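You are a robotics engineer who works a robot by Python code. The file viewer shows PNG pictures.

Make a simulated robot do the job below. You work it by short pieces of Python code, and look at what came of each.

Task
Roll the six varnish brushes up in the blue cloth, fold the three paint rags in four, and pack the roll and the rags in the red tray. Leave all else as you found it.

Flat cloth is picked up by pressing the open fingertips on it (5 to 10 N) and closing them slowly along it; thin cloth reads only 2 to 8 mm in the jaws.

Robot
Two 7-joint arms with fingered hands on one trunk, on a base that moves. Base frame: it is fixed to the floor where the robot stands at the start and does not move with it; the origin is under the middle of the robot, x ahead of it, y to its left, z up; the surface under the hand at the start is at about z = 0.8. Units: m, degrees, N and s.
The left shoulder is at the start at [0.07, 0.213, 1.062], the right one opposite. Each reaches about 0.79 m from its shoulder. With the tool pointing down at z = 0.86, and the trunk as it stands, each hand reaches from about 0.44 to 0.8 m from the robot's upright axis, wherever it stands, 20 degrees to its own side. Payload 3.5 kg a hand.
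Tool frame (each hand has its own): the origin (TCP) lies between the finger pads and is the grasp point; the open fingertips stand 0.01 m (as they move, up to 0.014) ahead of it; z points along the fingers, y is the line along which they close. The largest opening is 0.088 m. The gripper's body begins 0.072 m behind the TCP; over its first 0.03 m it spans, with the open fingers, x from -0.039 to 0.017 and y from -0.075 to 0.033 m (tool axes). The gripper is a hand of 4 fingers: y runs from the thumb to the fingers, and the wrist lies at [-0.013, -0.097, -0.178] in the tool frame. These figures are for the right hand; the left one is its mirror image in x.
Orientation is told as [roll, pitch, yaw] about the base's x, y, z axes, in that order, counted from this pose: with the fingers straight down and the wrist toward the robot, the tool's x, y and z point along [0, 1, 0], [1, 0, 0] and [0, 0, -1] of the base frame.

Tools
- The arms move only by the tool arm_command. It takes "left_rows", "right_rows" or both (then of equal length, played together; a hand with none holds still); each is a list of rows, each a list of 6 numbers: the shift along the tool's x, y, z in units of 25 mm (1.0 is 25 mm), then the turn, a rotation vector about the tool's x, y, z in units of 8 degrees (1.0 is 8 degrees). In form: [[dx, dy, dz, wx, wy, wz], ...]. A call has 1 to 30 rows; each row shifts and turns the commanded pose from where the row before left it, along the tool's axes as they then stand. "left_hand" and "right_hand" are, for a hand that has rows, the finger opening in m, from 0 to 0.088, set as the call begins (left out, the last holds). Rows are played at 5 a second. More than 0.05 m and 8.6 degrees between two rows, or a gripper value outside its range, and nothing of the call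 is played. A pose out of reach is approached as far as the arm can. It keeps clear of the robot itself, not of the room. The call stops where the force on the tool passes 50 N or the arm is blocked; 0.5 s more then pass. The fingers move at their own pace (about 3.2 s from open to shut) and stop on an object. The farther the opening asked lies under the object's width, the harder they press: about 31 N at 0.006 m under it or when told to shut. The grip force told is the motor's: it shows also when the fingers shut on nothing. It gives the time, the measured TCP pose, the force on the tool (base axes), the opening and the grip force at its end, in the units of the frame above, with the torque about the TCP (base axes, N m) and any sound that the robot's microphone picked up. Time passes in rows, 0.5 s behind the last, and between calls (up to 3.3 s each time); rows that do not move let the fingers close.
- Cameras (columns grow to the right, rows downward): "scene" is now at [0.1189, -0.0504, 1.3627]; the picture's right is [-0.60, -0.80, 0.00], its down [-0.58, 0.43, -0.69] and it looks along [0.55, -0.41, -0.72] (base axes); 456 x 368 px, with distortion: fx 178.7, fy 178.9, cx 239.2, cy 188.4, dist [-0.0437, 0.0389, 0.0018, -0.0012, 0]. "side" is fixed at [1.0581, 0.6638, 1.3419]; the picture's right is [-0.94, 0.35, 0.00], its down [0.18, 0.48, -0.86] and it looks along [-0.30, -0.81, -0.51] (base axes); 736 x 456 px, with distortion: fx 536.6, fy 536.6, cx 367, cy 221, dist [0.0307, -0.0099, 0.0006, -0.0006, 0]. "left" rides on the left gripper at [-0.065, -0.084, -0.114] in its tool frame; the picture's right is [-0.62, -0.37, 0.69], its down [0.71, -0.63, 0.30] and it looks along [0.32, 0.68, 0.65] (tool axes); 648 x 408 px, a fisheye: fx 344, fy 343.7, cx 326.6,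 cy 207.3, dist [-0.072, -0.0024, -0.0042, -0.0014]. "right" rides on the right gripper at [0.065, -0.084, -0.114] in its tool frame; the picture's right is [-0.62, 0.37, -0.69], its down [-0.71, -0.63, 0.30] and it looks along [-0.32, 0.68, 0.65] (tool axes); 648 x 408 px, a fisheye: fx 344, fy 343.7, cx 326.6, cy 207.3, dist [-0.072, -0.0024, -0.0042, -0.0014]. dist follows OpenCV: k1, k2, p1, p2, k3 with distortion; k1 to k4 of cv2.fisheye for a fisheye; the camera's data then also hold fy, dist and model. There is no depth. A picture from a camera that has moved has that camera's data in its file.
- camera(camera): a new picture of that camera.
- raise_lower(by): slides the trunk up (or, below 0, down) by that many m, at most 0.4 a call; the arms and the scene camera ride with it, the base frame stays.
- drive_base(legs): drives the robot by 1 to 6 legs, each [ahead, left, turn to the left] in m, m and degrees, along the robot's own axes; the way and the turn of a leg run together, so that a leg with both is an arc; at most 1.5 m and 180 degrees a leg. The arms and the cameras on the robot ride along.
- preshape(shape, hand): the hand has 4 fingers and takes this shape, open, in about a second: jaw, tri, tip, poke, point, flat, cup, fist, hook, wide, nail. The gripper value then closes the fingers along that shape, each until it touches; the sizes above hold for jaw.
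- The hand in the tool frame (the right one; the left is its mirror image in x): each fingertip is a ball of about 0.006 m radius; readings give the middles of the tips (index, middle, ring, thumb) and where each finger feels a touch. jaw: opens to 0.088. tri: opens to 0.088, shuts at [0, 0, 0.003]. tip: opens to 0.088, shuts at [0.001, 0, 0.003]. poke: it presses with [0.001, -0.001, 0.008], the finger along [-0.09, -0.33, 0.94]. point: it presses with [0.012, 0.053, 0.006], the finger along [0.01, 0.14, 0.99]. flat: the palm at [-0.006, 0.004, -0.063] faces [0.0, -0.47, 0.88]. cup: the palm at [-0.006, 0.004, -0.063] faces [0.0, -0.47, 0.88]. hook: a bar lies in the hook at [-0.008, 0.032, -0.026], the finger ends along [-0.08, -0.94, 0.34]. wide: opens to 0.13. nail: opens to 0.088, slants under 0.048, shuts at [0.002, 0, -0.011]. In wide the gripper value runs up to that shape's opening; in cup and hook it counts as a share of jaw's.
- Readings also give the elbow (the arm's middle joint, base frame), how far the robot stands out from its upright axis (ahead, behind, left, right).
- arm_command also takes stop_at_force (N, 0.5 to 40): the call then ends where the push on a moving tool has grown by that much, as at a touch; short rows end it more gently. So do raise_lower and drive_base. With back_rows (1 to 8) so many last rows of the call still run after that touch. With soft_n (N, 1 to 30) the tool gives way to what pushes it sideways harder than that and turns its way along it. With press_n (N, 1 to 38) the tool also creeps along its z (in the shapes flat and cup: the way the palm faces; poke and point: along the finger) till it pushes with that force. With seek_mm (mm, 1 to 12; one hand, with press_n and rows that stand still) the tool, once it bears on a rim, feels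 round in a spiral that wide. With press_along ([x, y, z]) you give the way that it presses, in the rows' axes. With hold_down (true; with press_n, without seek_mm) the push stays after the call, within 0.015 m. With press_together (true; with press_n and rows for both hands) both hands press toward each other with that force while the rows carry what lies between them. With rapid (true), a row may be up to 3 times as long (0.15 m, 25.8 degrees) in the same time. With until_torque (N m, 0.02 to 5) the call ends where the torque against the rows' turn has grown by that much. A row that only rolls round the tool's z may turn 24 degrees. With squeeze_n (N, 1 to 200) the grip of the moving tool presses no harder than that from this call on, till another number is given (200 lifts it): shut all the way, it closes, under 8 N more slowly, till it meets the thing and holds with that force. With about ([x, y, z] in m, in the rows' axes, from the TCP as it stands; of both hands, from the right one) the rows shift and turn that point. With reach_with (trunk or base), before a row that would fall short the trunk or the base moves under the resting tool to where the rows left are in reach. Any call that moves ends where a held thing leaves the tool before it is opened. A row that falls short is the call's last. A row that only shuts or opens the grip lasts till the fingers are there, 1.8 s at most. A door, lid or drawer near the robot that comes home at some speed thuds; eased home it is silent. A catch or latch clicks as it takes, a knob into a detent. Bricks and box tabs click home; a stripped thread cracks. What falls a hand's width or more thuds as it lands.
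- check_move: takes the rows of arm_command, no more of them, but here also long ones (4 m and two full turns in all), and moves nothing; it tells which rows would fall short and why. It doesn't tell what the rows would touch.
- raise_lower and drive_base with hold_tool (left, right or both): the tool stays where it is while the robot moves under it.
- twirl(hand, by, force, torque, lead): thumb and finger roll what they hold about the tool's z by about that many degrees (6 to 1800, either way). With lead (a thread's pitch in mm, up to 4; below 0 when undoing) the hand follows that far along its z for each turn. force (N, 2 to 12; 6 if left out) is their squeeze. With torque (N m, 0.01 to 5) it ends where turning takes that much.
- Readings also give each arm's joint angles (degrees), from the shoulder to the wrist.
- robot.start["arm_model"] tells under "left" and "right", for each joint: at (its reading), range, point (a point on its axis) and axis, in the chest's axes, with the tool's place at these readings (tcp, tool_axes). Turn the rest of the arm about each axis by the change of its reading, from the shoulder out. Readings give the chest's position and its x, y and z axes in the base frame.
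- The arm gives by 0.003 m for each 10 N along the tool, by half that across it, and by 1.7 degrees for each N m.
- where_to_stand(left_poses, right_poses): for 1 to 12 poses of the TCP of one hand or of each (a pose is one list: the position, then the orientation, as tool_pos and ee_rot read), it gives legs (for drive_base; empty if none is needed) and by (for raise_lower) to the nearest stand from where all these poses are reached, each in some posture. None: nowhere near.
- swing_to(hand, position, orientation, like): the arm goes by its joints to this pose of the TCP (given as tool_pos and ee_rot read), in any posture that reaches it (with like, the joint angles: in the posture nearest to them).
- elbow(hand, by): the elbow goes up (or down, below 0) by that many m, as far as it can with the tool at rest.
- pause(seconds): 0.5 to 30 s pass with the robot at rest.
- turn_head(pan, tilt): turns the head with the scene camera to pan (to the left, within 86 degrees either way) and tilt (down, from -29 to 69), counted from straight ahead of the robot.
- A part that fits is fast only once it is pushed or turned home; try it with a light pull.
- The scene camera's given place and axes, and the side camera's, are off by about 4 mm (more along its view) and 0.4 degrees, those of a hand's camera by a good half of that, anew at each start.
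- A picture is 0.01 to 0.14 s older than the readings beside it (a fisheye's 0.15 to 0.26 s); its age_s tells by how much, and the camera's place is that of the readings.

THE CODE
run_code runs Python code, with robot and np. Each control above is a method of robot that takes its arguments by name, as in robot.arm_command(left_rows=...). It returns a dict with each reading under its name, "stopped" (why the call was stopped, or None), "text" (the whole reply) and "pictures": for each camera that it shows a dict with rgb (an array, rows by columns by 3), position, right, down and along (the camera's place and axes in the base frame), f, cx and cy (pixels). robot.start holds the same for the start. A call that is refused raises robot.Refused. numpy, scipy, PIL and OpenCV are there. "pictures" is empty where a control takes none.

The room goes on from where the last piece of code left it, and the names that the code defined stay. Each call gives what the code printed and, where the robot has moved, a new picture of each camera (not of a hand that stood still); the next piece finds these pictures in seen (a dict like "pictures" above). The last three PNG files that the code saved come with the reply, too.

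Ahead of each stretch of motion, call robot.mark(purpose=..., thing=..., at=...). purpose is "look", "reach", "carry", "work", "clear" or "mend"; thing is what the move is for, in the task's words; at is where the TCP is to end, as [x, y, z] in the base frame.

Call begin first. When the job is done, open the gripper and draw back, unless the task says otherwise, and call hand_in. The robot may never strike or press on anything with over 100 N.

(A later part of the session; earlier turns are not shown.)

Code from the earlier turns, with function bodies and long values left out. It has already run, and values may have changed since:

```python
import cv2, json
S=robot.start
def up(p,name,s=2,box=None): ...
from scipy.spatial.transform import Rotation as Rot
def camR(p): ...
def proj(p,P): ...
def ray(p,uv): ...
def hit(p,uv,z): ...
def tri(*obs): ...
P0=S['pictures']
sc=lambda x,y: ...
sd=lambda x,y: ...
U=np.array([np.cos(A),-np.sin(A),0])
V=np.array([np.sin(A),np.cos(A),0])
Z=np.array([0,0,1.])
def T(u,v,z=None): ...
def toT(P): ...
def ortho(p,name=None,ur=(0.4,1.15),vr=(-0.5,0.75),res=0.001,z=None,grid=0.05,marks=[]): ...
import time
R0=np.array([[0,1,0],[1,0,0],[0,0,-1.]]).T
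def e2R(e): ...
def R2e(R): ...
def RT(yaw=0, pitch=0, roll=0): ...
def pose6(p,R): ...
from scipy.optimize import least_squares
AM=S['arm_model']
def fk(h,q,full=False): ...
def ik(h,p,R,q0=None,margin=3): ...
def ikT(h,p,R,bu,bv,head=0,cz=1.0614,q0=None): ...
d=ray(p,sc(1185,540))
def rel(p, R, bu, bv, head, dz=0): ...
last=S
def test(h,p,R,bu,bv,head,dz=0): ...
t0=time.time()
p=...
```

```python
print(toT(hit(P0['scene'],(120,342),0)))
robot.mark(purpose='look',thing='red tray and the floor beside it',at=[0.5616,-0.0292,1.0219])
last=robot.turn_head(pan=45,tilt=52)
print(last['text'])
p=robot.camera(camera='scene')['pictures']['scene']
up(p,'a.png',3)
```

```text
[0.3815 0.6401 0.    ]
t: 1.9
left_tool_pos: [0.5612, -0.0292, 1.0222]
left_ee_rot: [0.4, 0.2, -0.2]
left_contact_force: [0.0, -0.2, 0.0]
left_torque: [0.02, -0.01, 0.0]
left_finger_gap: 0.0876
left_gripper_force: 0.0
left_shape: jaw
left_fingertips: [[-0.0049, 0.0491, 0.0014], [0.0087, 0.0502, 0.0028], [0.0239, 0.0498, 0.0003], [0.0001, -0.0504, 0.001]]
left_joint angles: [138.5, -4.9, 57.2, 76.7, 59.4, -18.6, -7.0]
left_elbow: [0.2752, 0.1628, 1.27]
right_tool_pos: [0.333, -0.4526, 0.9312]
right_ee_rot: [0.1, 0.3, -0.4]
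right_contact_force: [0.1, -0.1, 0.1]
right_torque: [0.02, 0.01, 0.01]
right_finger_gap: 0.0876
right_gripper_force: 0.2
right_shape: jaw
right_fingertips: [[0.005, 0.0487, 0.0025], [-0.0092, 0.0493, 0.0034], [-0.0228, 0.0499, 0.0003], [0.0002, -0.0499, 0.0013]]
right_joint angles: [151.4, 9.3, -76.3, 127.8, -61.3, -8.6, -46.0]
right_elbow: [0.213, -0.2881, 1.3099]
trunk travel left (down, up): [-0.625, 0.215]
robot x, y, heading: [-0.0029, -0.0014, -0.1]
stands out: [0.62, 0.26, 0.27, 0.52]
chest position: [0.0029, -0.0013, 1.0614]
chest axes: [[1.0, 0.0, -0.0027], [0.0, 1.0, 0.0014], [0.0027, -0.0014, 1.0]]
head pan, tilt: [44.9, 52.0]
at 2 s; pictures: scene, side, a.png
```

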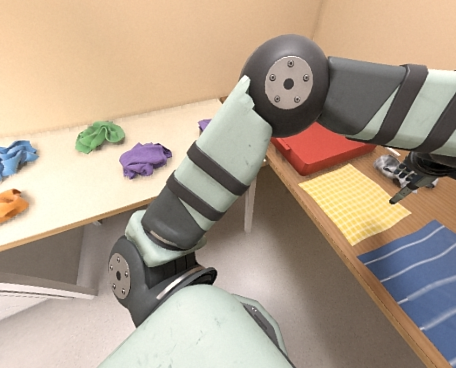

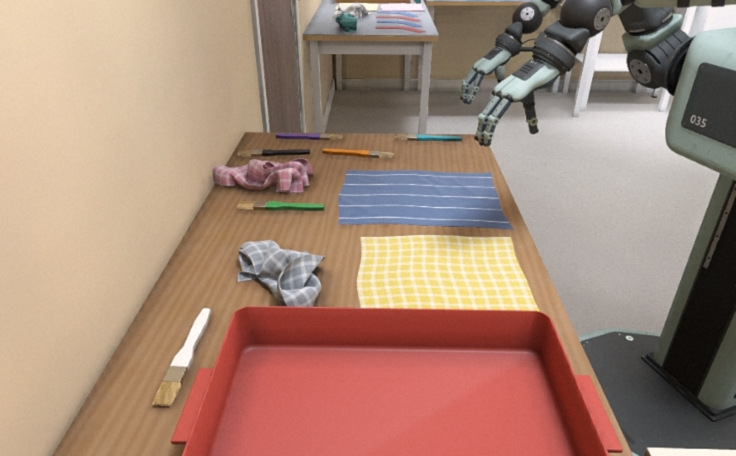

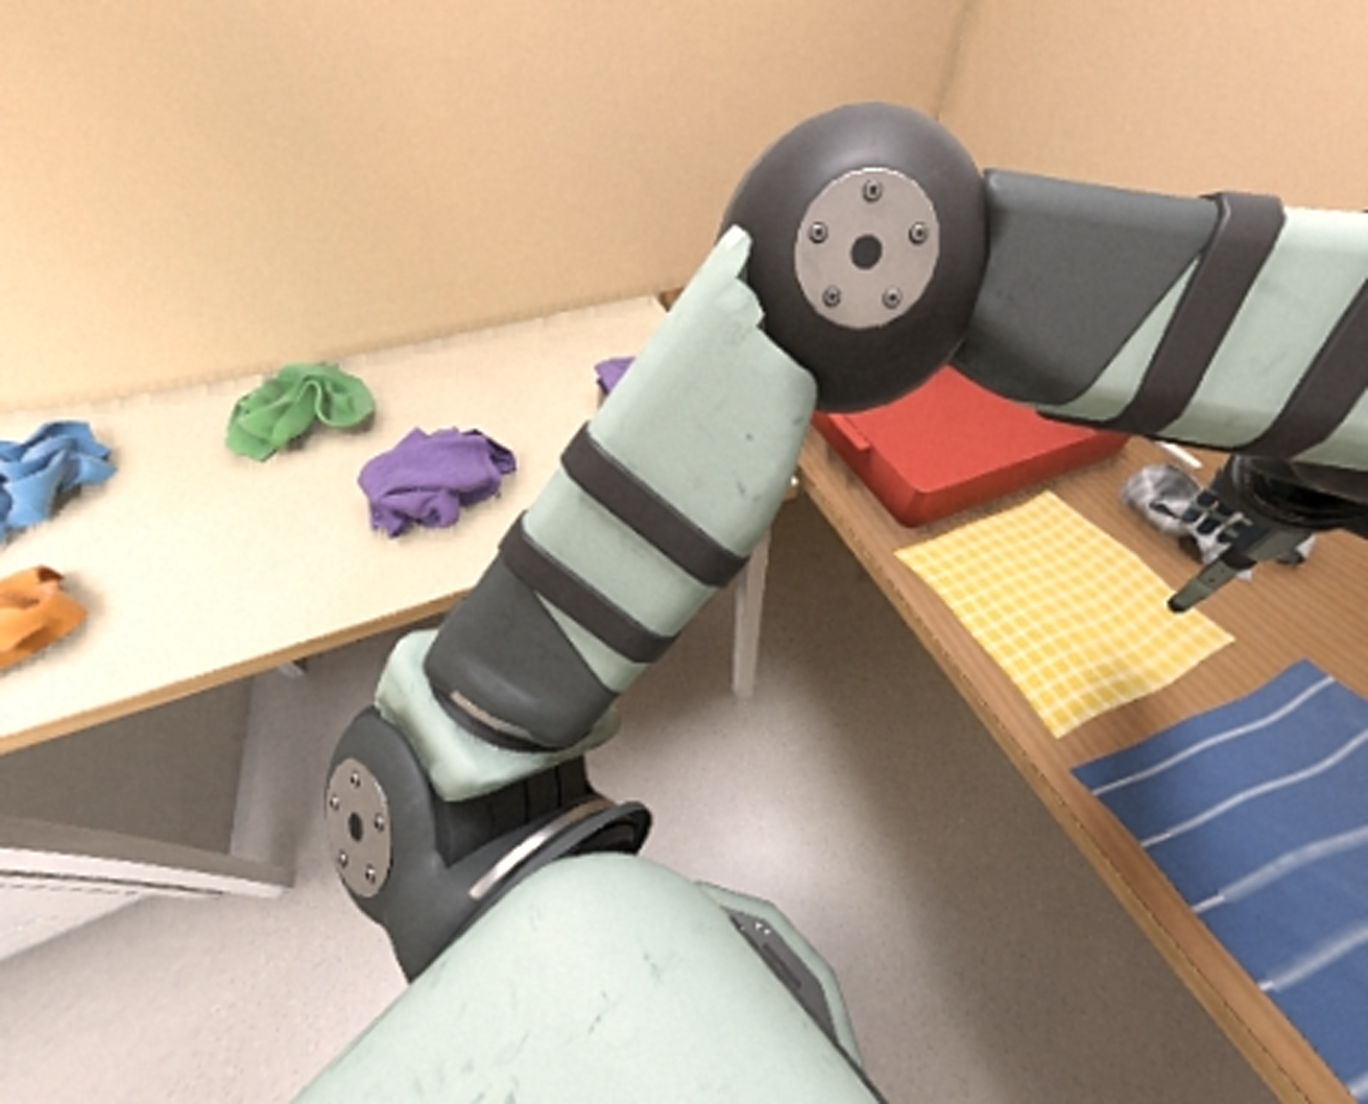

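```python
poses=[('teal','right',T(.59,-.358,.805),RT(90)),('orange','right',T(.81,-.253,.805),RT(84)),('purple','right',T(.93,-.36,.805),RT(88,0,-6)),('black','right',T(.975,-.25,.805),RT(95,0,-6)),('greenR','right',T(.92,.035,.805),RT(90,0,-6)),
('plB','right',T(.602,-.04,.815),RT(0)),('plA','right',T(.634,-.01,.815),RT(0)),('plBup','right',T(.602,-.04,.88),RT(0)),('greenL','left',T(.92,.035,.805),RT(-90,0,6)),('plL','left',T(.602,-.04,.815),RT(0))]
for st in [(0.2,-0.05,0),(0.2,-0.1,21.5),(0.27,-0.1,21.5),(0.3,-0.09,21.5),(0.3,-0.09,35),(0.3,-0.09,45),(0.35,-0.03,0),(0.35,-0.03,15)]:
    print(st,[ (nm,int(ikT(h,p,R,*st)[1]),'ok' if test(h,p,R,*st)=='ok' else 'X') for nm,h,p,R in poses])
```

```text
(0.2, -0.05, 0) [('teal', 0, 'ok'), ('orange', 0, 'X'), ('purple', 61, 'X'), ('black', 84, 'X'), ('greenR', 61, 'X'), ('plB', 0, 'ok'), ('plA', 0, 'ok'), ('plBup', 0, 'ok'), ('greenL', 39, 'X'), ('plL', 0, 'ok')]
(0.2, -0.1, 21.5) [('teal', 0, 'ok'), ('orange', 0, 'X'), ('purple', 14, 'X'), ('black', 35, 'X'), ('greenR', 16, 'X'), ('plB', 0, 'ok'), ('plA', 0, 'ok'), ('plBup', 0, 'ok'), ('greenL', 95, 'X'), ('plL', 0, 'ok')]
(0.27, -0.1, 21.5) [('teal', 0, 'ok'), ('orange', 0, 'ok'), ('purple', 0, 'X'), ('black', 0, 'X'), ('greenR', 0, 'X'), ('plB', 0, 'ok'), ('plA', 0, 'ok'), ('plBup', 6, 'X'), ('greenL', 48, 'X'), ('plL', 0, 'ok')]
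(0.3, -0.09, 21.5) [('teal', 0, 'ok'), ('orange', 0, 'ok'), ('purple', 0, 'X'), ('black', 0, 'X'), ('greenR', 0, 'X'), ('plB', 12, 'X'), ('plA', 0, 'ok'), ('plBup', 19, 'X'), ('greenL', 28, 'X'), ('plL', 0, 'ok')]
(0.3, -0.09, 35) [('teal', 0, 'ok'), ('orange', 0, 'ok'), ('purple', 0, 'X'), ('black', 0, 'X'), ('greenR', 0, 'ok'), ('plB', 40, 'X'), ('plA', 18, 'X'), ('plBup', 48, 'X'), ('greenL', 74, 'X'), ('plL', 0, 'ok')]
(0.3, -0.09, 45) [('teal', 0, 'ok'), ('orange', 0, 'ok'), ('purple', 0, 'X'), ('black', 0, 'X'), ('greenR', 0, 'ok'), ('plB', 61, 'X'), ('plA', 41, 'X'), ('plBup', 70, 'X'), ('greenL', 113, 'X'), ('plL', 7, 'X')]
(0.35, -0.03, 0) [('teal', 0, 'ok'), ('orange', 0, 'ok'), ('purple', 0, 'X'), ('black', 0, 'X'), ('greenR', 0, 'X'), ('plB', 24, 'X'), ('plA', 6, 'X'), ('plBup', 26, 'X'), ('greenL', 0, 'X'), ('plL', 18, 'X')]
(0.35, -0.03, 15) [('teal', 0, 'ok'), ('orange', 0, 'ok'), ('purple', 0, 'X'), ('black', 0, 'X'), ('greenR', 0, 'ok'), ('plB', 47, 'X'), ('plA', 21, 'X'), ('plBup', 52, 'X'), ('greenL', 0, 'X'), ('plL', 22, 'X')]
at 2 s; pictures: scene, side
```

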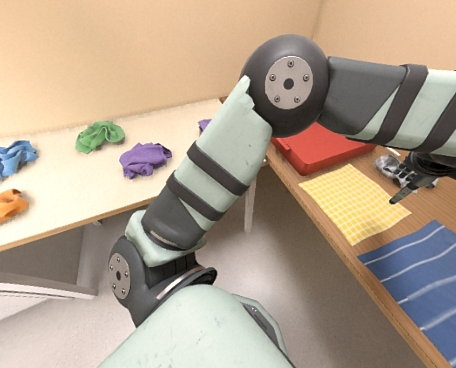

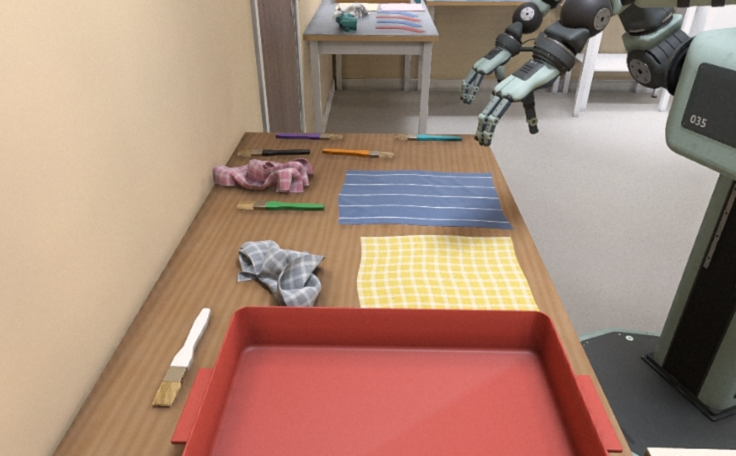

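```python
from scipy.interpolate import PchipInterpolator
from scipy.spatial.transform import Slerp
def cur(h): return np.array(last[h+'_tool_pos'],float),e2R(last[h+'_ee_rot'])
def baseT():
    x,y,hd=last['robot x, y, heading']; t=toT([x,y,0]); return np.array([t[0],t[1],hd+21.5])
def tang(R):
    # yaw, pitch, roll as in RT
    M=e2R([0,0,-21.5]).T@R
    a=Rot.from_matrix(M).as_euler('ZXY',degrees=True)
    return np.array([-a[0],-a[1],a[2]])
def rep(hs=('left','right')):
    if last.get('stopped'): print('STOPPED:',last['stopped'])
    for h in hs:
        p,R=cur(h)
        print(h[0].upper(),'t',last['t'],'uvz',toT(p).round(4),'ypr',tang(R).round(1),'F',last[h+'_contact_force'],'gap',last[h+'_finger_gap'],'grip',last[h+'_gripper_force'],'q',np.round(last[h+'_joint angles']).astype(int).tolist(),{k:v for k,v in last.items() if k.startswith(h) and 'touch' in k})
    for k in last:
        if 'sound' in k or 'heard' in k: print(k,last[k])
def plan(W,v=0.04,w=7.5,ease=True,nmin=1):
    # W: hand -> list of (p,R) waypoints (same count); returns rows per hand
    hs=list(W);P={};Rs={}
    for h in hs:
        p0,R0_=cur(h);P[h]=np.array([toT(p0)]+[toT(a) for a,_ in W[h]]);Rs[h]=Rot.from_matrix([R0_]+[b for _,b in W[h]])
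    n=len(P[hs[0]])-1
    vv=np.broadcast_to(v,(n,))
    dur=np.array([max(max(np.linalg.norm(P[h][i+1]-P[h][i])/vv[i],np.degrees((Rs[h][i].inv()*Rs[h][i+1]).magnitude())/w,0.3) for h in hs) for i in range(n)])
    t=np.r_[0,np.cumsum(dur)]
    N=max(nmin,int(np.ceil(t[-1])))
    while True:
        s=np.linspace(0,1,N+1)
        if ease and N>3: s=0.7*s+0.3*(1-np.cos(np.pi*s))/2
        ts=np.clip(s*t[-1],0,t[-1]);rows={};ok=True
        for h in hs:
            pp=PchipInterpolator(t,P[h])(ts) if n>1 else P[h][0]+np.outer(ts/t[-1],P[h][1]-P[h][0])
            pp=pp[:,:1]*U+pp[:,1:2]*V+pp[:,2:]*Z
            rr=Slerp(t,Rs[h])(ts);r=[]
            for i in range(N):
                d=rr[i].inv().apply(pp[i+1]-pp[i]);a=np.degrees((rr[i].inv()*rr[i+1]).as_rotvec())
                if np.linalg.norm(d)>0.049 or np.linalg.norm(a)>8.5: ok=False
                r.append([float(x) for x in np.r_[d/0.025,a/8]])
            rows[h]=r
        if ok: return rows
        N+=1
def chk(W,**k):
    rows=plan(W,**k); r=robot.check_move(**{h+'_rows':x[:30] for h,x in rows.items()}); print(len(list(rows.values())[0]),'rows:',r['text'])
def go(W,grip={},v=0.04,w=7.5,ease=True,nmin=1,hold=0,pre=0,quiet=False,**kw):
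    global last
    rows=plan(W,v,w,ease,nmin)
    rows={h:[[0.]*6]*pre+r+[[0.]*6]*hold for h,r in rows.items()}
    N=len(list(rows.values())[0])
    for i in range(0,N,30):
        a={h+'_rows':r[i:i+30] for h,r in rows.items()}
        if i==0: a.update({h+'_hand':float(g) for h,g in grip.items()})
        last=robot.arm_command(**a,**kw)
        if last.get('stopped'): break
    if not quiet: rep(list(W))
    return last
def still(hs,n,grip={},**kw):
    global last
    a={h+'_rows':[[0.]*6]*n for h in hs};a.update({h+'_hand':float(g) for h,g in grip.items()})
    last=robot.arm_command(**a,**kw);rep(hs);return last
def mk(purpose,thing,p): robot.mark(purpose=purpose,thing=thing,at=[float(x) for x in p])
def drive(bu,bv,head,**kw):
    global last
    x,y,hd=last['robot x, y, heading'];tgt=T(bu,bv,0)
    d=Rot.from_euler('z',-hd,degrees=True).apply(tgt-np.array([x,y,0]))[:2]
    dh=head-21.5-hd
    if abs(dh)<0.7: dh=0
    th=np.radians(dh)
    if abs(th)>1e-6:
        M=np.array([[np.sin(th),-(1-np.cos(th))],[1-np.cos(th),np.sin(th)]])/th; d=np.linalg.solve(M,d)
    last=robot.drive_base(legs=[[float(d[0]),float(d[1]),float(dh)]],**kw)
    print('base',baseT(),last.get('stopped'),'chest z',last['chest position'][2])
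def cam(c): return robot.camera(camera=c)['pictures'][c]
mk('reach','varnish brushes (teal)',cur('right')[0]+T(.27,-.09,0))
last=robot.turn_head(pan=-28,tilt=55)
drive(0.27,-0.09,21.5); rep()
ortho(cam('right'),'a.png',ur=(0.45,1.15),vr=(-0.45,0.15),res=0.0007)
ortho(cam('scene'),'b.png',ur=(0.45,1.15),vr=(-0.45,0.55),res=0.001)
```

```text
base [ 0.2725 -0.0907 21.5   ] None chest z 1.0614
L t 6.4 uvz [0.8067 0.0865 1.0222] ypr [21.1 -0.2  0.4] F [-0.4, -0.2, -0.2] gap 0.0876 grip 0.1 q [138, -5, 57, 77, 59, -19, -7] {}
R t 6.4 uvz [ 0.748  -0.3909  0.9312] ypr [20.9 -0.3  0.1] F [-0.2, -0.3, -0.2] gap 0.0876 grip 0.1 q [151, 9, -76, 128, -61, -9, -46] {}
at 6 s; pictures: scene, right, left, side, a.png, b.png
```

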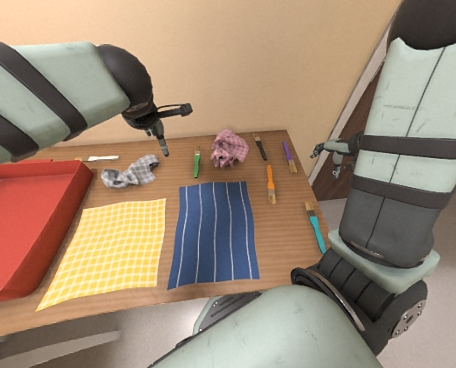

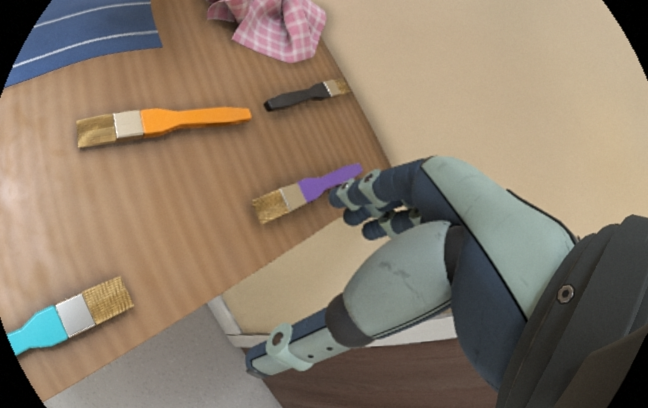

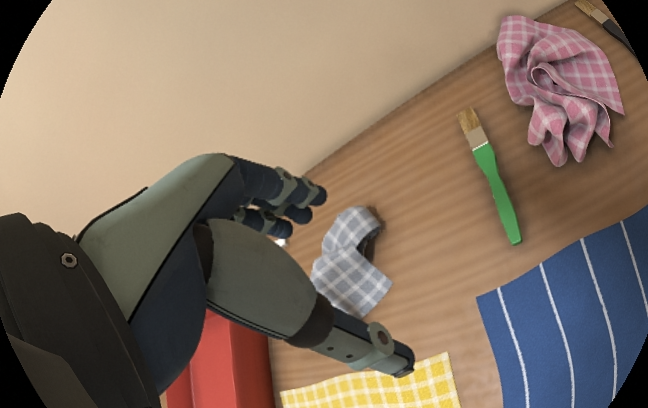

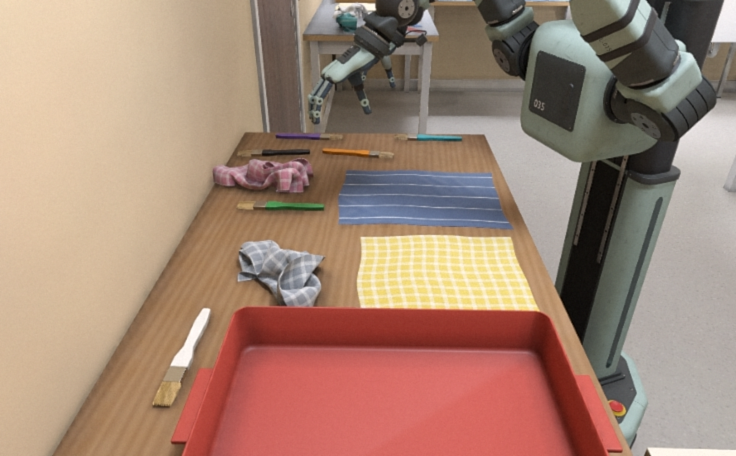

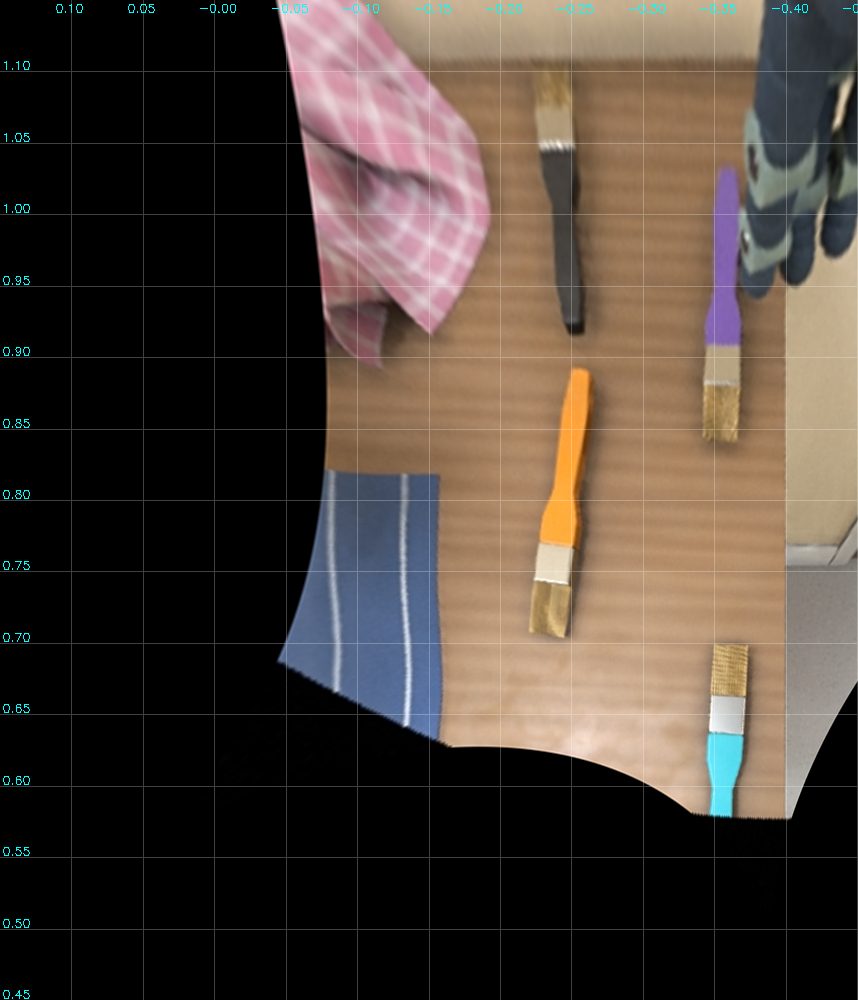

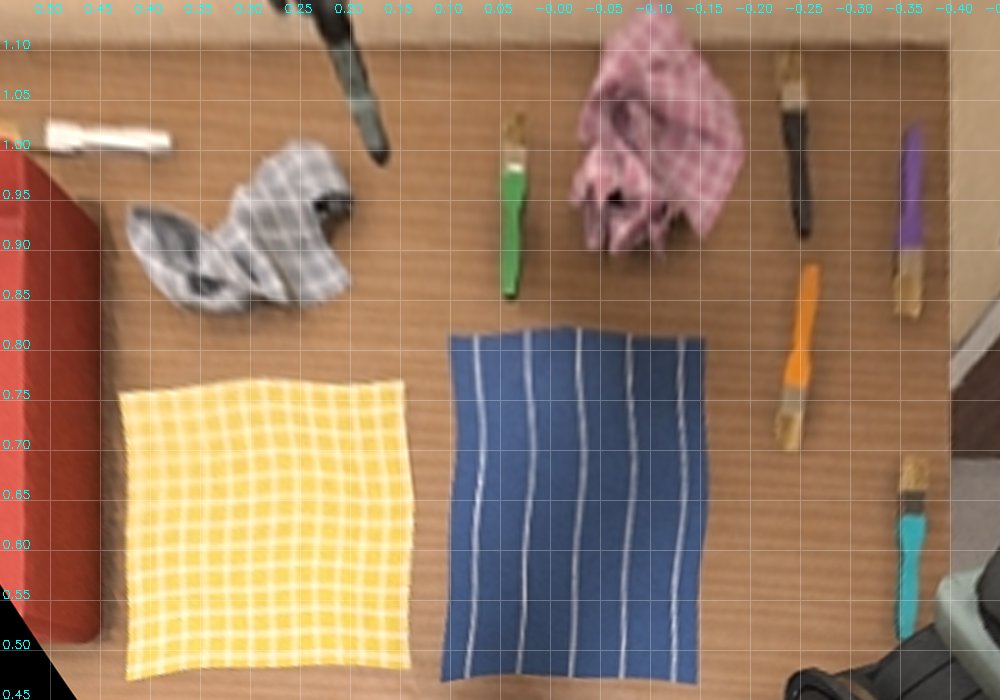

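```python
P1=dict(seen)
def hsv(im): return cv2.cvtColor(im,cv2.COLOR_RGB2HSV).astype(int)
COL={'orange':lambda H:(H[...,0]>8)&(H[...,0]<22)&(H[...,1]>170)&(H[...,2]>170),
 'teal':lambda H:(H[...,0]>80)&(H[...,0]<98)&(H[...,1]>110)&(H[...,2]>110),
 'purple':lambda H:(H[...,0]>125)&(H[...,0]<145)&(H[...,1]>80),
 'green':lambda H:(H[...,0]>45)&(H[...,0]<75)&(H[...,1]>90),
 'black':lambda H:(H[...,2]<85),
 'white':lambda H:(H[...,2]>205)&(H[...,1]<45)}
def handle(p,c,uc,vc,z=0.805,r=0.1,rv=None,name=None):
    res=0.0005;rv=rv or r
    im=ortho(p,None,ur=(uc-r,uc+r),vr=(vc-rv,vc+rv),res=res,z=z,grid=0)
    m=COL[c](hsv(im)).astype(np.uint8)
    n,l,st,_=cv2.connectedComponentsWithStats(m);k=1+np.argmax(st[1:,4])
    yy,xx=np.nonzero(l==k);q=np.c_[uc+r-yy*res,vc+rv-xx*res]
    mu=q.mean(0);ax=np.linalg.svd(q-mu,full_matrices=False)[2][0]
    if ax[np.argmax(abs(ax))]<0: ax=-ax
    s=(q-mu)@ax
    a,b=mu+ax*np.percentile(s,0.3),mu+ax*np.percentile(s,99.7)
    print(c,'ends',a,b,'len %.3f'%np.linalg.norm(a-b),'ang %.1f'%np.degrees(np.arctan2(ax[1],ax[0])))
    return a,b
for z in (0.800,0.805,0.81):
    print(z)
    handle(P1['right'],'orange',0.83,-0.25,z);handle(P0['right'],'orange',0.83,-0.25,z);handle(P1['scene'],'orange',0.83,-0.25,z)
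handle(P1['scene'],'teal',0.57,-0.358);handle(P0['right'],'teal',0.57,-0.358)
handle(P1['right'],'purple',0.96,-0.358);handle(P1['right'],'black',0.98,-0.25,rv=0.03);handle(P1['left'],'green',0.92,0.035)
up(P1['right'],'a.png',5,(60,60,370,170))
up(P1['left'],'b.png',5,(440,0,648,260))
chk({'right':[(T(.815,-.2475,.86),RT(83.4)),(T(.815,-.2475,.805),RT(83.4))]})
```

```text
0.8
orange ends [ 0.7692 -0.2417] [ 0.8861 -0.2581] len 0.118 ang -8.0
orange ends [ 0.7753 -0.2462] [ 0.8863 -0.2616] len 0.112 ang -7.9
orange ends [ 0.7642 -0.2439] [ 0.876  -0.2598] len 0.113 ang -8.1
0.805
orange ends [ 0.7668 -0.2441] [ 0.8812 -0.2601] len 0.116 ang -8.0
orange ends [ 0.7673 -0.2466] [ 0.8759 -0.2617] len 0.110 ang -7.9
orange ends [ 0.7609 -0.2424] [ 0.8716 -0.2582] len 0.112 ang -8.1
0.81
orange ends [ 0.7643 -0.2465] [ 0.8763 -0.2622] len 0.113 ang -8.0
orange ends [ 0.7591 -0.2471] [ 0.8655 -0.2619] len 0.107 ang -7.9
orange ends [ 0.7576 -0.2409] [ 0.8672 -0.2566] len 0.111 ang -8.1
teal ends [ 0.5141 -0.3499] [ 0.6286 -0.357 ] len 0.115 ang -3.6
teal ends [ 0.5188 -0.3509] [ 0.6373 -0.3585] len 0.119 ang -3.7
purple ends [ 0.9007 -0.3561] [ 1.0155 -0.3592] len 0.115 ang -1.5
black ends [ 0.9066 -0.257 ] [ 1.0301 -0.2459] len 0.124 ang 5.1
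green ends [0.8506 0.0402] [0.9702 0.0362] len 0.120 ang -1.9
10 rows: every row is in reach
right fingertips at the last pose, as now bent (base frame): [[0.686, -0.483, 0.804], [0.699, -0.488, 0.803], [0.711, -0.495, 0.806], [0.644, -0.572, 0.805]]
at 6 s; pictures: scene, side, a.png, b.png
```

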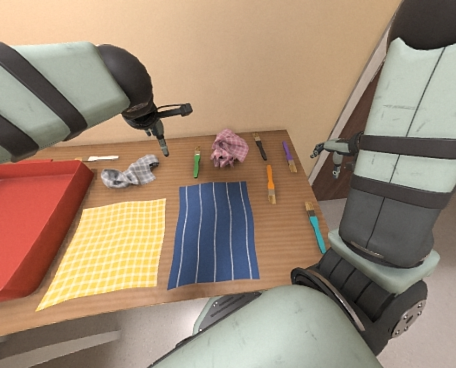

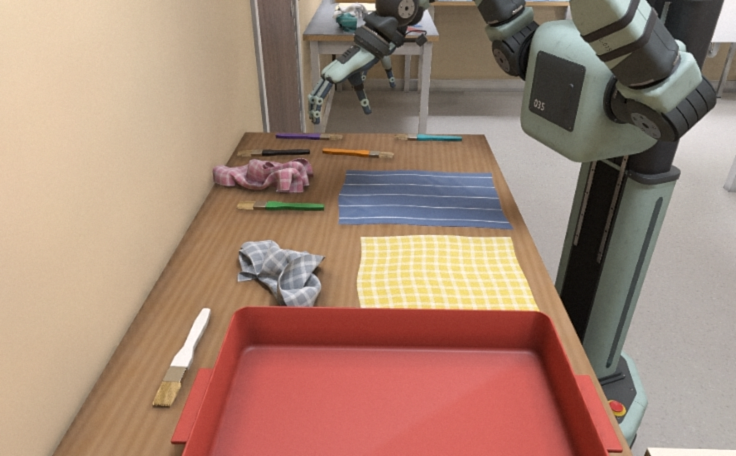

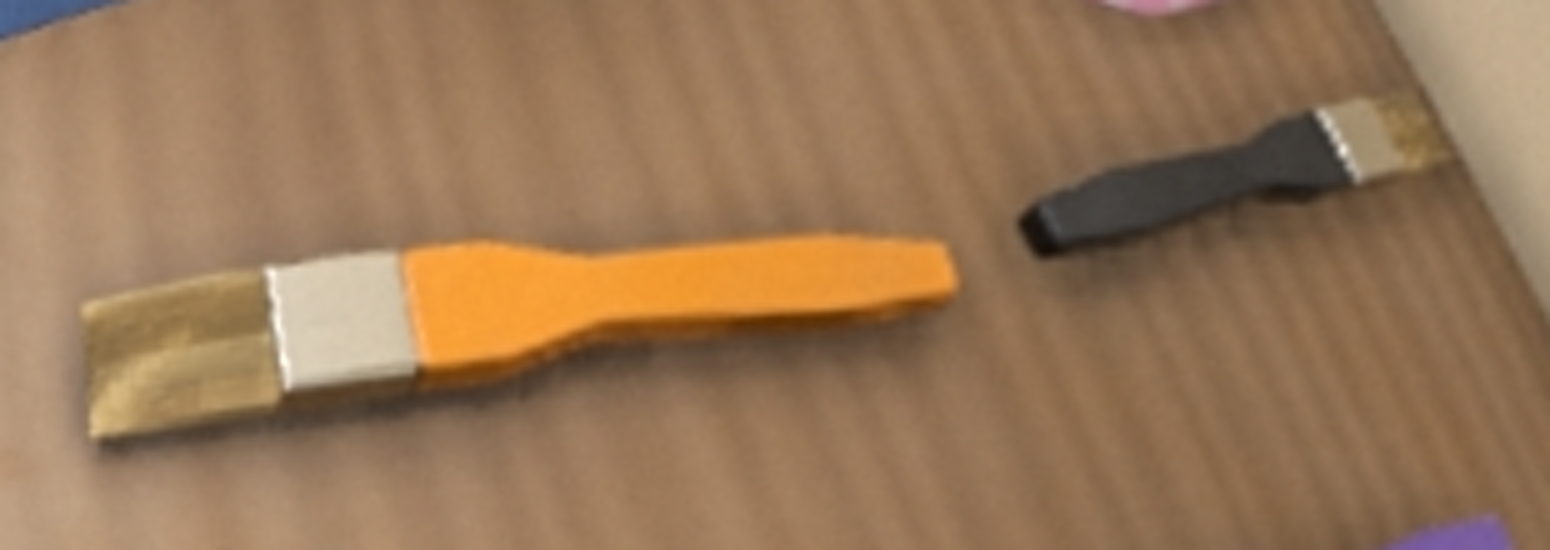

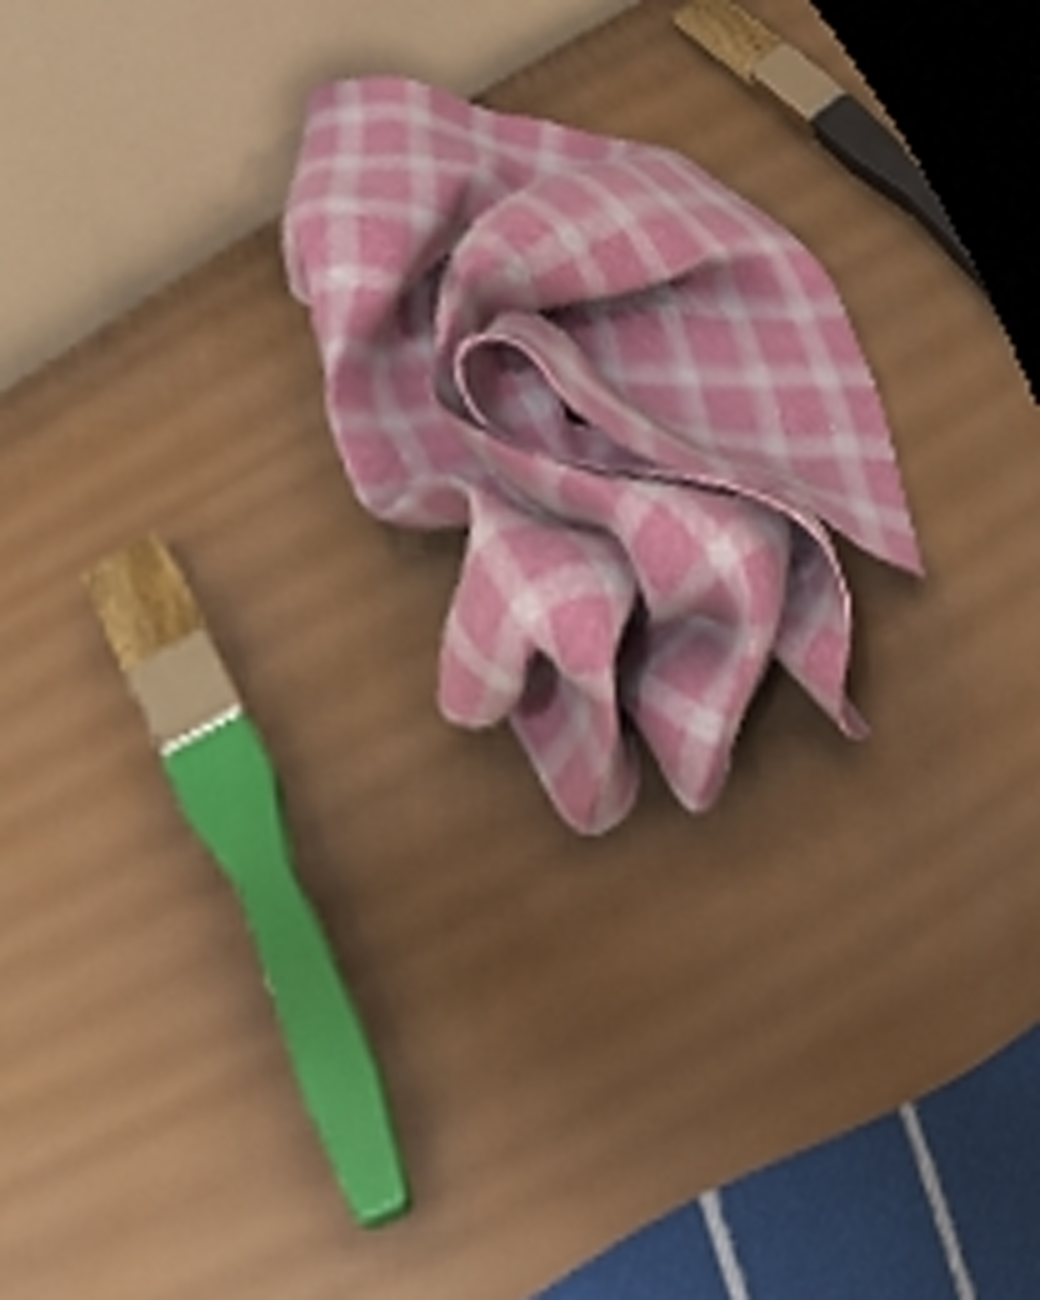

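```python
g=T(.815,-.2508,.805);R=RT(82)
mk('reach','orange varnish brush',g)
go({'right':[(g+Z*0.06,R),(g+Z*0.018,R)]},grip={'right':0.04})
print(last['right_fingertips'])
pa=cam('right');handle(pa,'orange',0.83,-0.25)
up(pa,'a.png',2)
```

```text
R t 9.3 uvz [ 0.8147 -0.25    0.8237] ypr [82.  -0.1  0.1] F [0.2, -0.3, 0.1] gap 0.04 grip 0.1 q [127, 17, -43, 98, -68, -20, -70] {}
[[0.0057, 0.0257, 0.0029], [-0.009, 0.0259, 0.0027], [-0.023, 0.0271, 0.0003], [0.0003, -0.0257, 0.0023]]
orange ends [ 0.7659 -0.2379] [ 0.83   -0.2466] len 0.065 ang -7.7
at 9 s; pictures: scene, right, side, a.png
```

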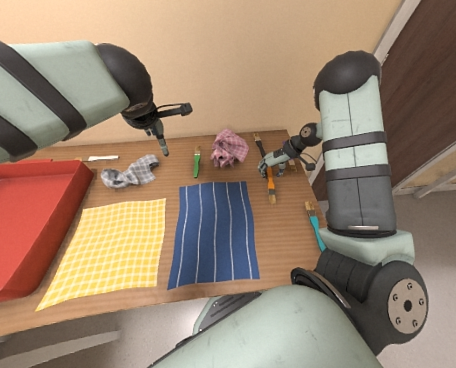

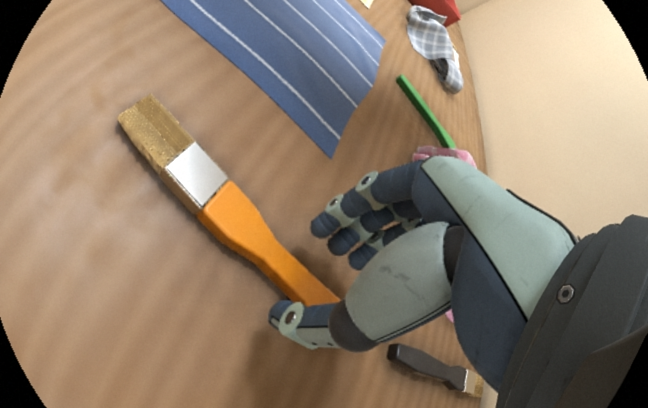

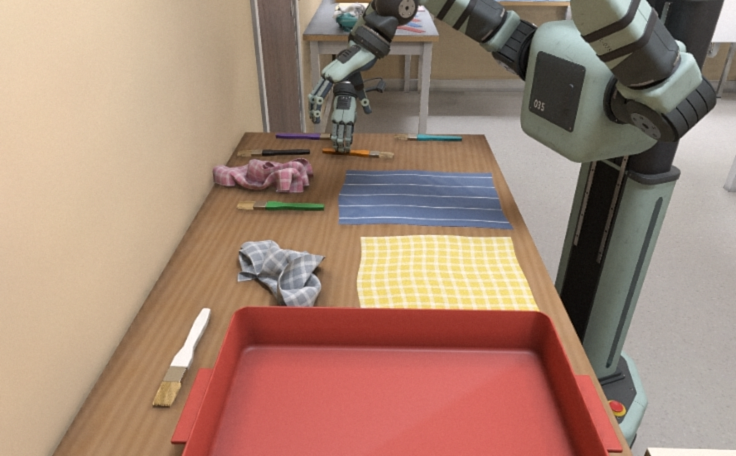

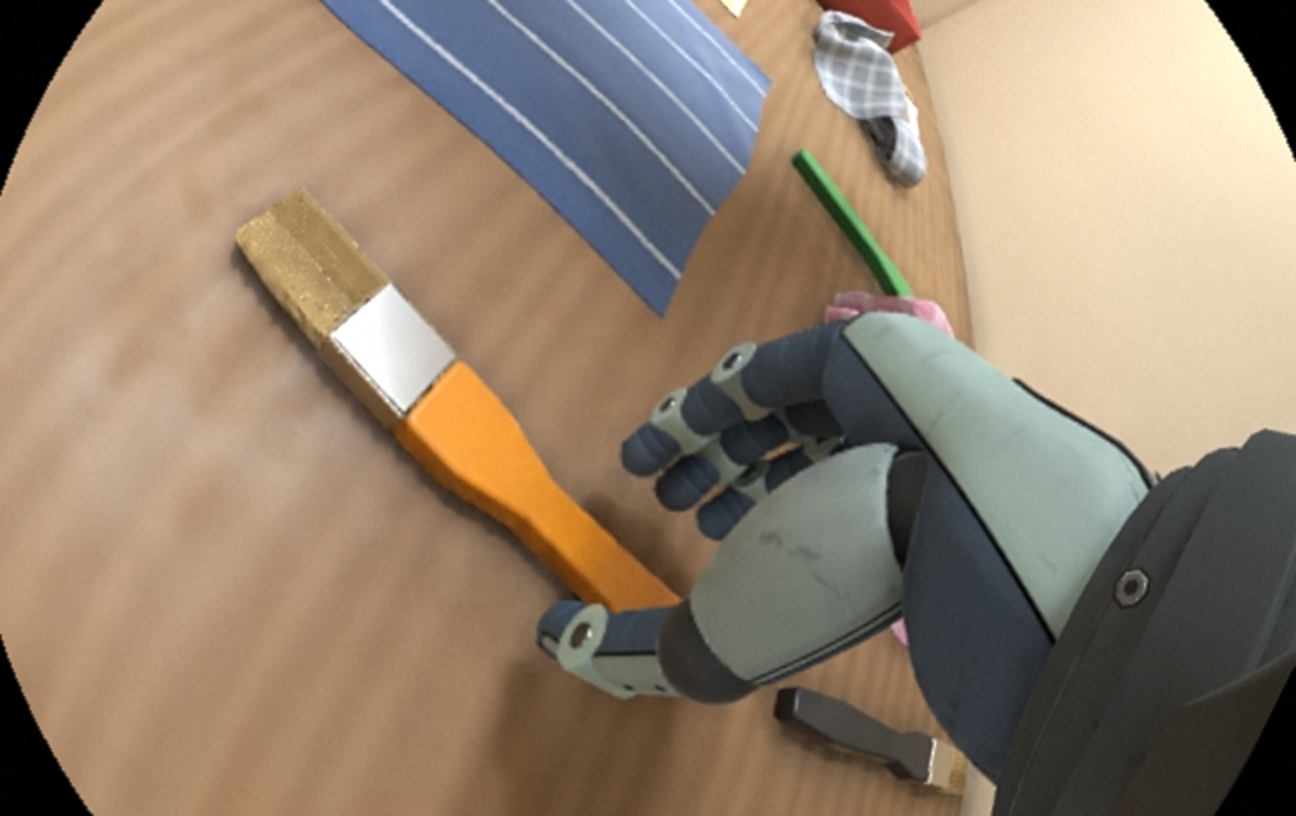

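```python
go({'right':[(T(.815,-.2475,.797),R)]},v=0.004,ease=False,stop_at_force=3)
print(last['text'])
```

```text
STOPPED: stopped in row 6 (right hand): the force on the tool changed by as much as was asked; the commanded pose now lies on the row's line, as far along as the tool got
R t 11.0 uvz [ 0.8152 -0.2488  0.8083] ypr [82.  -0.1  0.1] F [0.3, 0.0, 0.1] gap 0.0402 grip 0.1 q [125, 18, -42, 97, -67, -19, -71] {'right_touch': [None, [-0.0054, 0.0252, 0.0104], None, None]}
t: 11.0
left_tool_pos: [0.7827, -0.2153, 1.022]
left_ee_rot: [0.4, 0.2, -0.4]
left_contact_force: [-0.4, -0.5, -0.3]
left_torque: [0.05, -0.06, 0.04]
left_finger_gap: 0.0876
left_gripper_force: 0.1
left_shape: jaw
left_fingertips: [[-0.0049, 0.0491, 0.0014], [0.0087, 0.0502, 0.0028], [0.0239, 0.0498, 0.0003], [0.0001, -0.0504, 0.001]]
left_joint angles: [138.6, -4.9, 57.2, 76.6, 59.4, -18.7, -7.0]
left_elbow: [0.4971, -0.0221, 1.2701]
right_tool_pos: [0.6673, -0.5303, 0.8083]
right_ee_rot: [0.1, 0.1, 60.5]
right_contact_force: [0.3, 0.0, 0.1]
right_torque: [0.05, 0.01, 0.01]
right_finger_gap: 0.0402
right_gripper_force: 0.1
right_shape: jaw
right_fingertips: [[0.0057, 0.0257, 0.0029], [-0.009, 0.0259, 0.0027], [-0.023, 0.0271, 0.0003], [0.0011, -0.0269, 0.0029]]
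right_touch: [-, [-0.0054, 0.0252, 0.0104], -, -]
right_joint angles: [125.0, 18.0, -41.8, 97.4, -66.8, -18.8, -70.7]
right_elbow: [0.527, -0.507, 1.2008]
right joints allow a turn about the tool's z of: [100.0, -150.0]
trunk travel left (down, up): [-0.624, 0.216]
robot x, y, heading: [0.2203, -0.1843, -0.0]
stands out: [0.62, 0.26, 0.27, 0.52]
chest position: [0.2245, -0.1855, 1.0609]
chest axes: [[1.0, -0.0032, -0.0033], [0.0032, 1.0, 0.0015], [0.0033, -0.0015, 1.0]]
head pan, tilt: [-28.0, 55.0]
stopped in row 6 (right hand): the force on the tool changed by as much as was asked; the commanded pose now lies on the row's line, as far along as the tool got
at 11 s; pictures: scene, right, side
```

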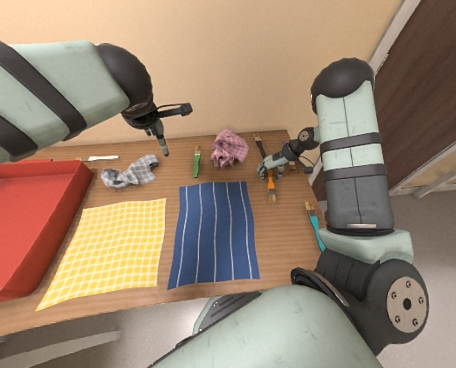

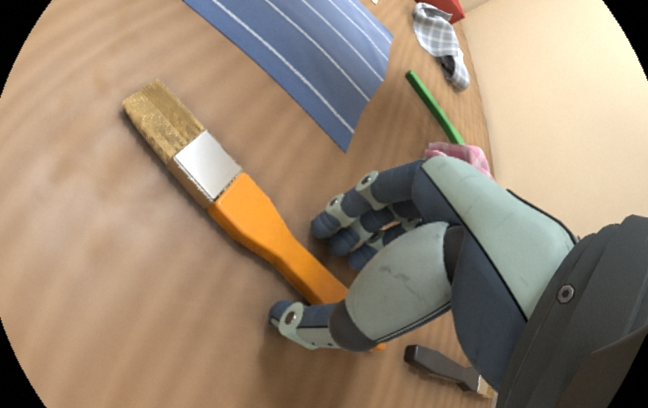

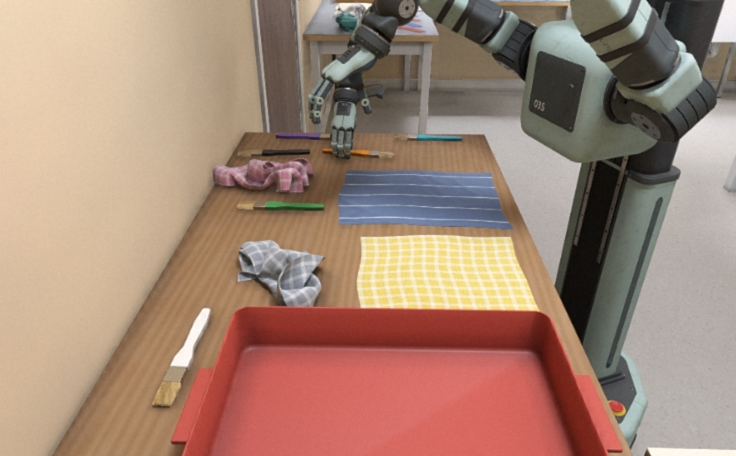

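```python
ZT=0.798
p,R=cur('right')
go({'right':[(p+Z*0.0007,R)]},grip={'right':0.0},hold=6,squeeze_n=12)
print(last['right_fingertips'])
pa=cam('right');handle(pa,'orange',0.83,-0.25,z=0.807)
up(pa,'a.png',2)
```

```text
R t 14.2 uvz [ 0.8149 -0.2484  0.8088] ypr [82.  -0.2  0.1] F [-0.3, 0.0, 0.0] gap 0.009 grip 11.7 q [125, 18, -42, 98, -67, -19, -71] {'right_touch': [[0.0046, 0.0048, 0.0036], [-0.0098, 0.0031, 0.0026], [-0.0221, 0.002, -0.0003], [0.0003, -0.0111, 0.0016]]}
[[0.0033, 0.0088, 0.003], [-0.0102, 0.0064, 0.0034], [-0.0235, 0.0062, 0.0003], [0.0008, -0.0138, 0.0016]]
orange ends [ 0.7661 -0.2335] [ 0.8131 -0.2485] len 0.049 ang -17.7
at 14 s; pictures: scene, right, side, a.png
```

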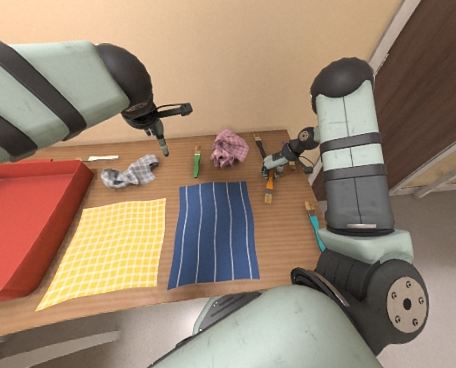

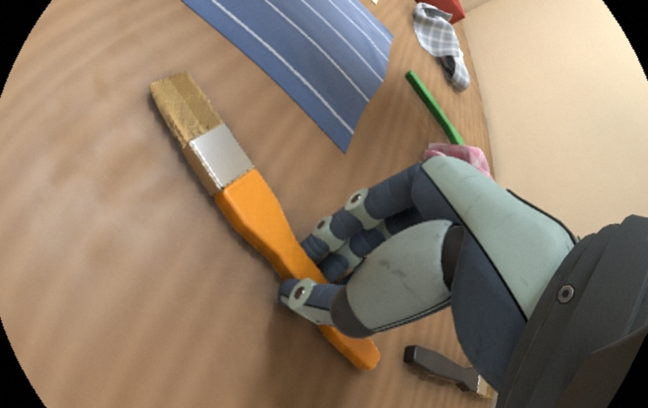

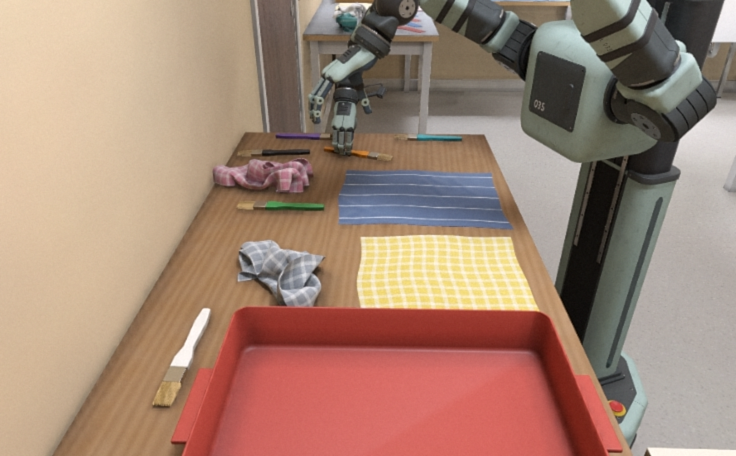

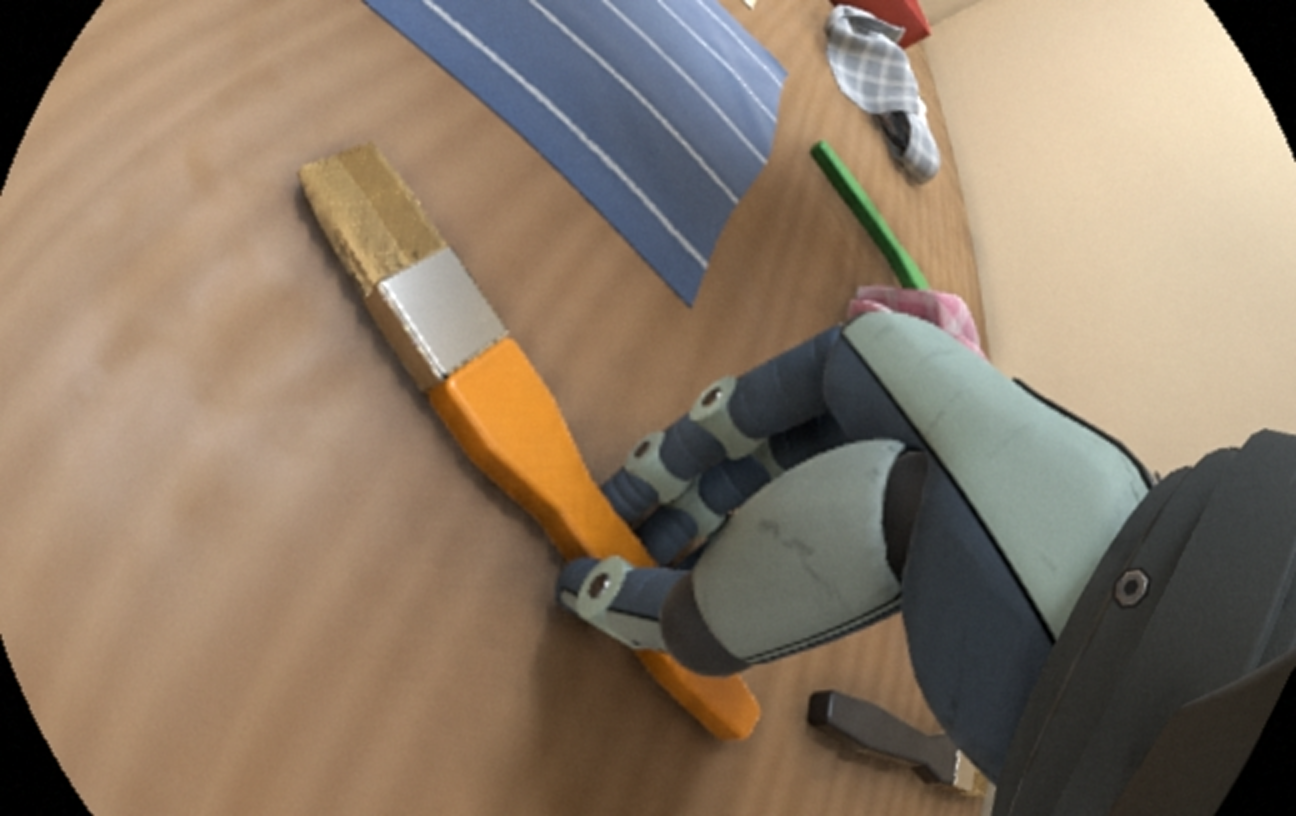

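```python
held={}
def inhand(h,pic,uv_tip,uv_end,z,s=2):
    p,R=cur(h)
    a=hit(pic,(uv_tip[0]/s-.25,uv_tip[1]/s-.25),z);b=hit(pic,(uv_end[0]/s-.25,uv_end[1]/s-.25),z)
    c=R.T@((a+b)/2-p);d=R.T@(a-b);L=np.linalg.norm(d)
    ang=np.degrees(np.arctan(d[1]/d[0]))
    held[h]=(np.array([c[0],c[1],0]),ang);print('centre in tool',c,'len',L,'ang',ang)
def placepose(h,u,v,z,roll=0):
    c,ang=held[h]
    R=RT(ang,0,roll)   # turn so that the brush lies along v
    return T(u,v,z)-R@c,R
inhand('right',pa,(338,156),(745,722),0.807)
VC=-0.027
g,R=placepose('right',0.598,VC,0.8115)
d=np.array([np.cos(np.radians(held['right'][1])),np.sin(np.radians(held['right'][1])),0]);print(toT(R@d),toT(g))
p,Rn=cur('right')
W={'right':[(p+Z*0.035,Rn),(g+Z*0.04,R),(g+Z*0.012,R)]}
chk(W)
```

```text
centre in tool [0.0227 0.0015 0.0018] len 0.1720719017099868 ang 9.626911449824561
[-0.  1.  0.] [ 0.6003 -0.0496  0.8115]
12 rows: right hand would fall short: row 7, 8, 9, 10, 11 (row 7: joint 4 at its end (1 is at the shoulder); short by 0.046 m and 8.0 degrees; the last pose is in reach with the trunk moved by 0.1 m; with reach_with the robot looks for a place from which the rows are in reach)
right fingertips at the last pose, as now bent (base frame): [[0.55, -0.264, 0.82], [0.545, -0.277, 0.82], [0.541, -0.29, 0.823], [0.525, -0.262, 0.821]]
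at 14 s; pictures: scene, side
```

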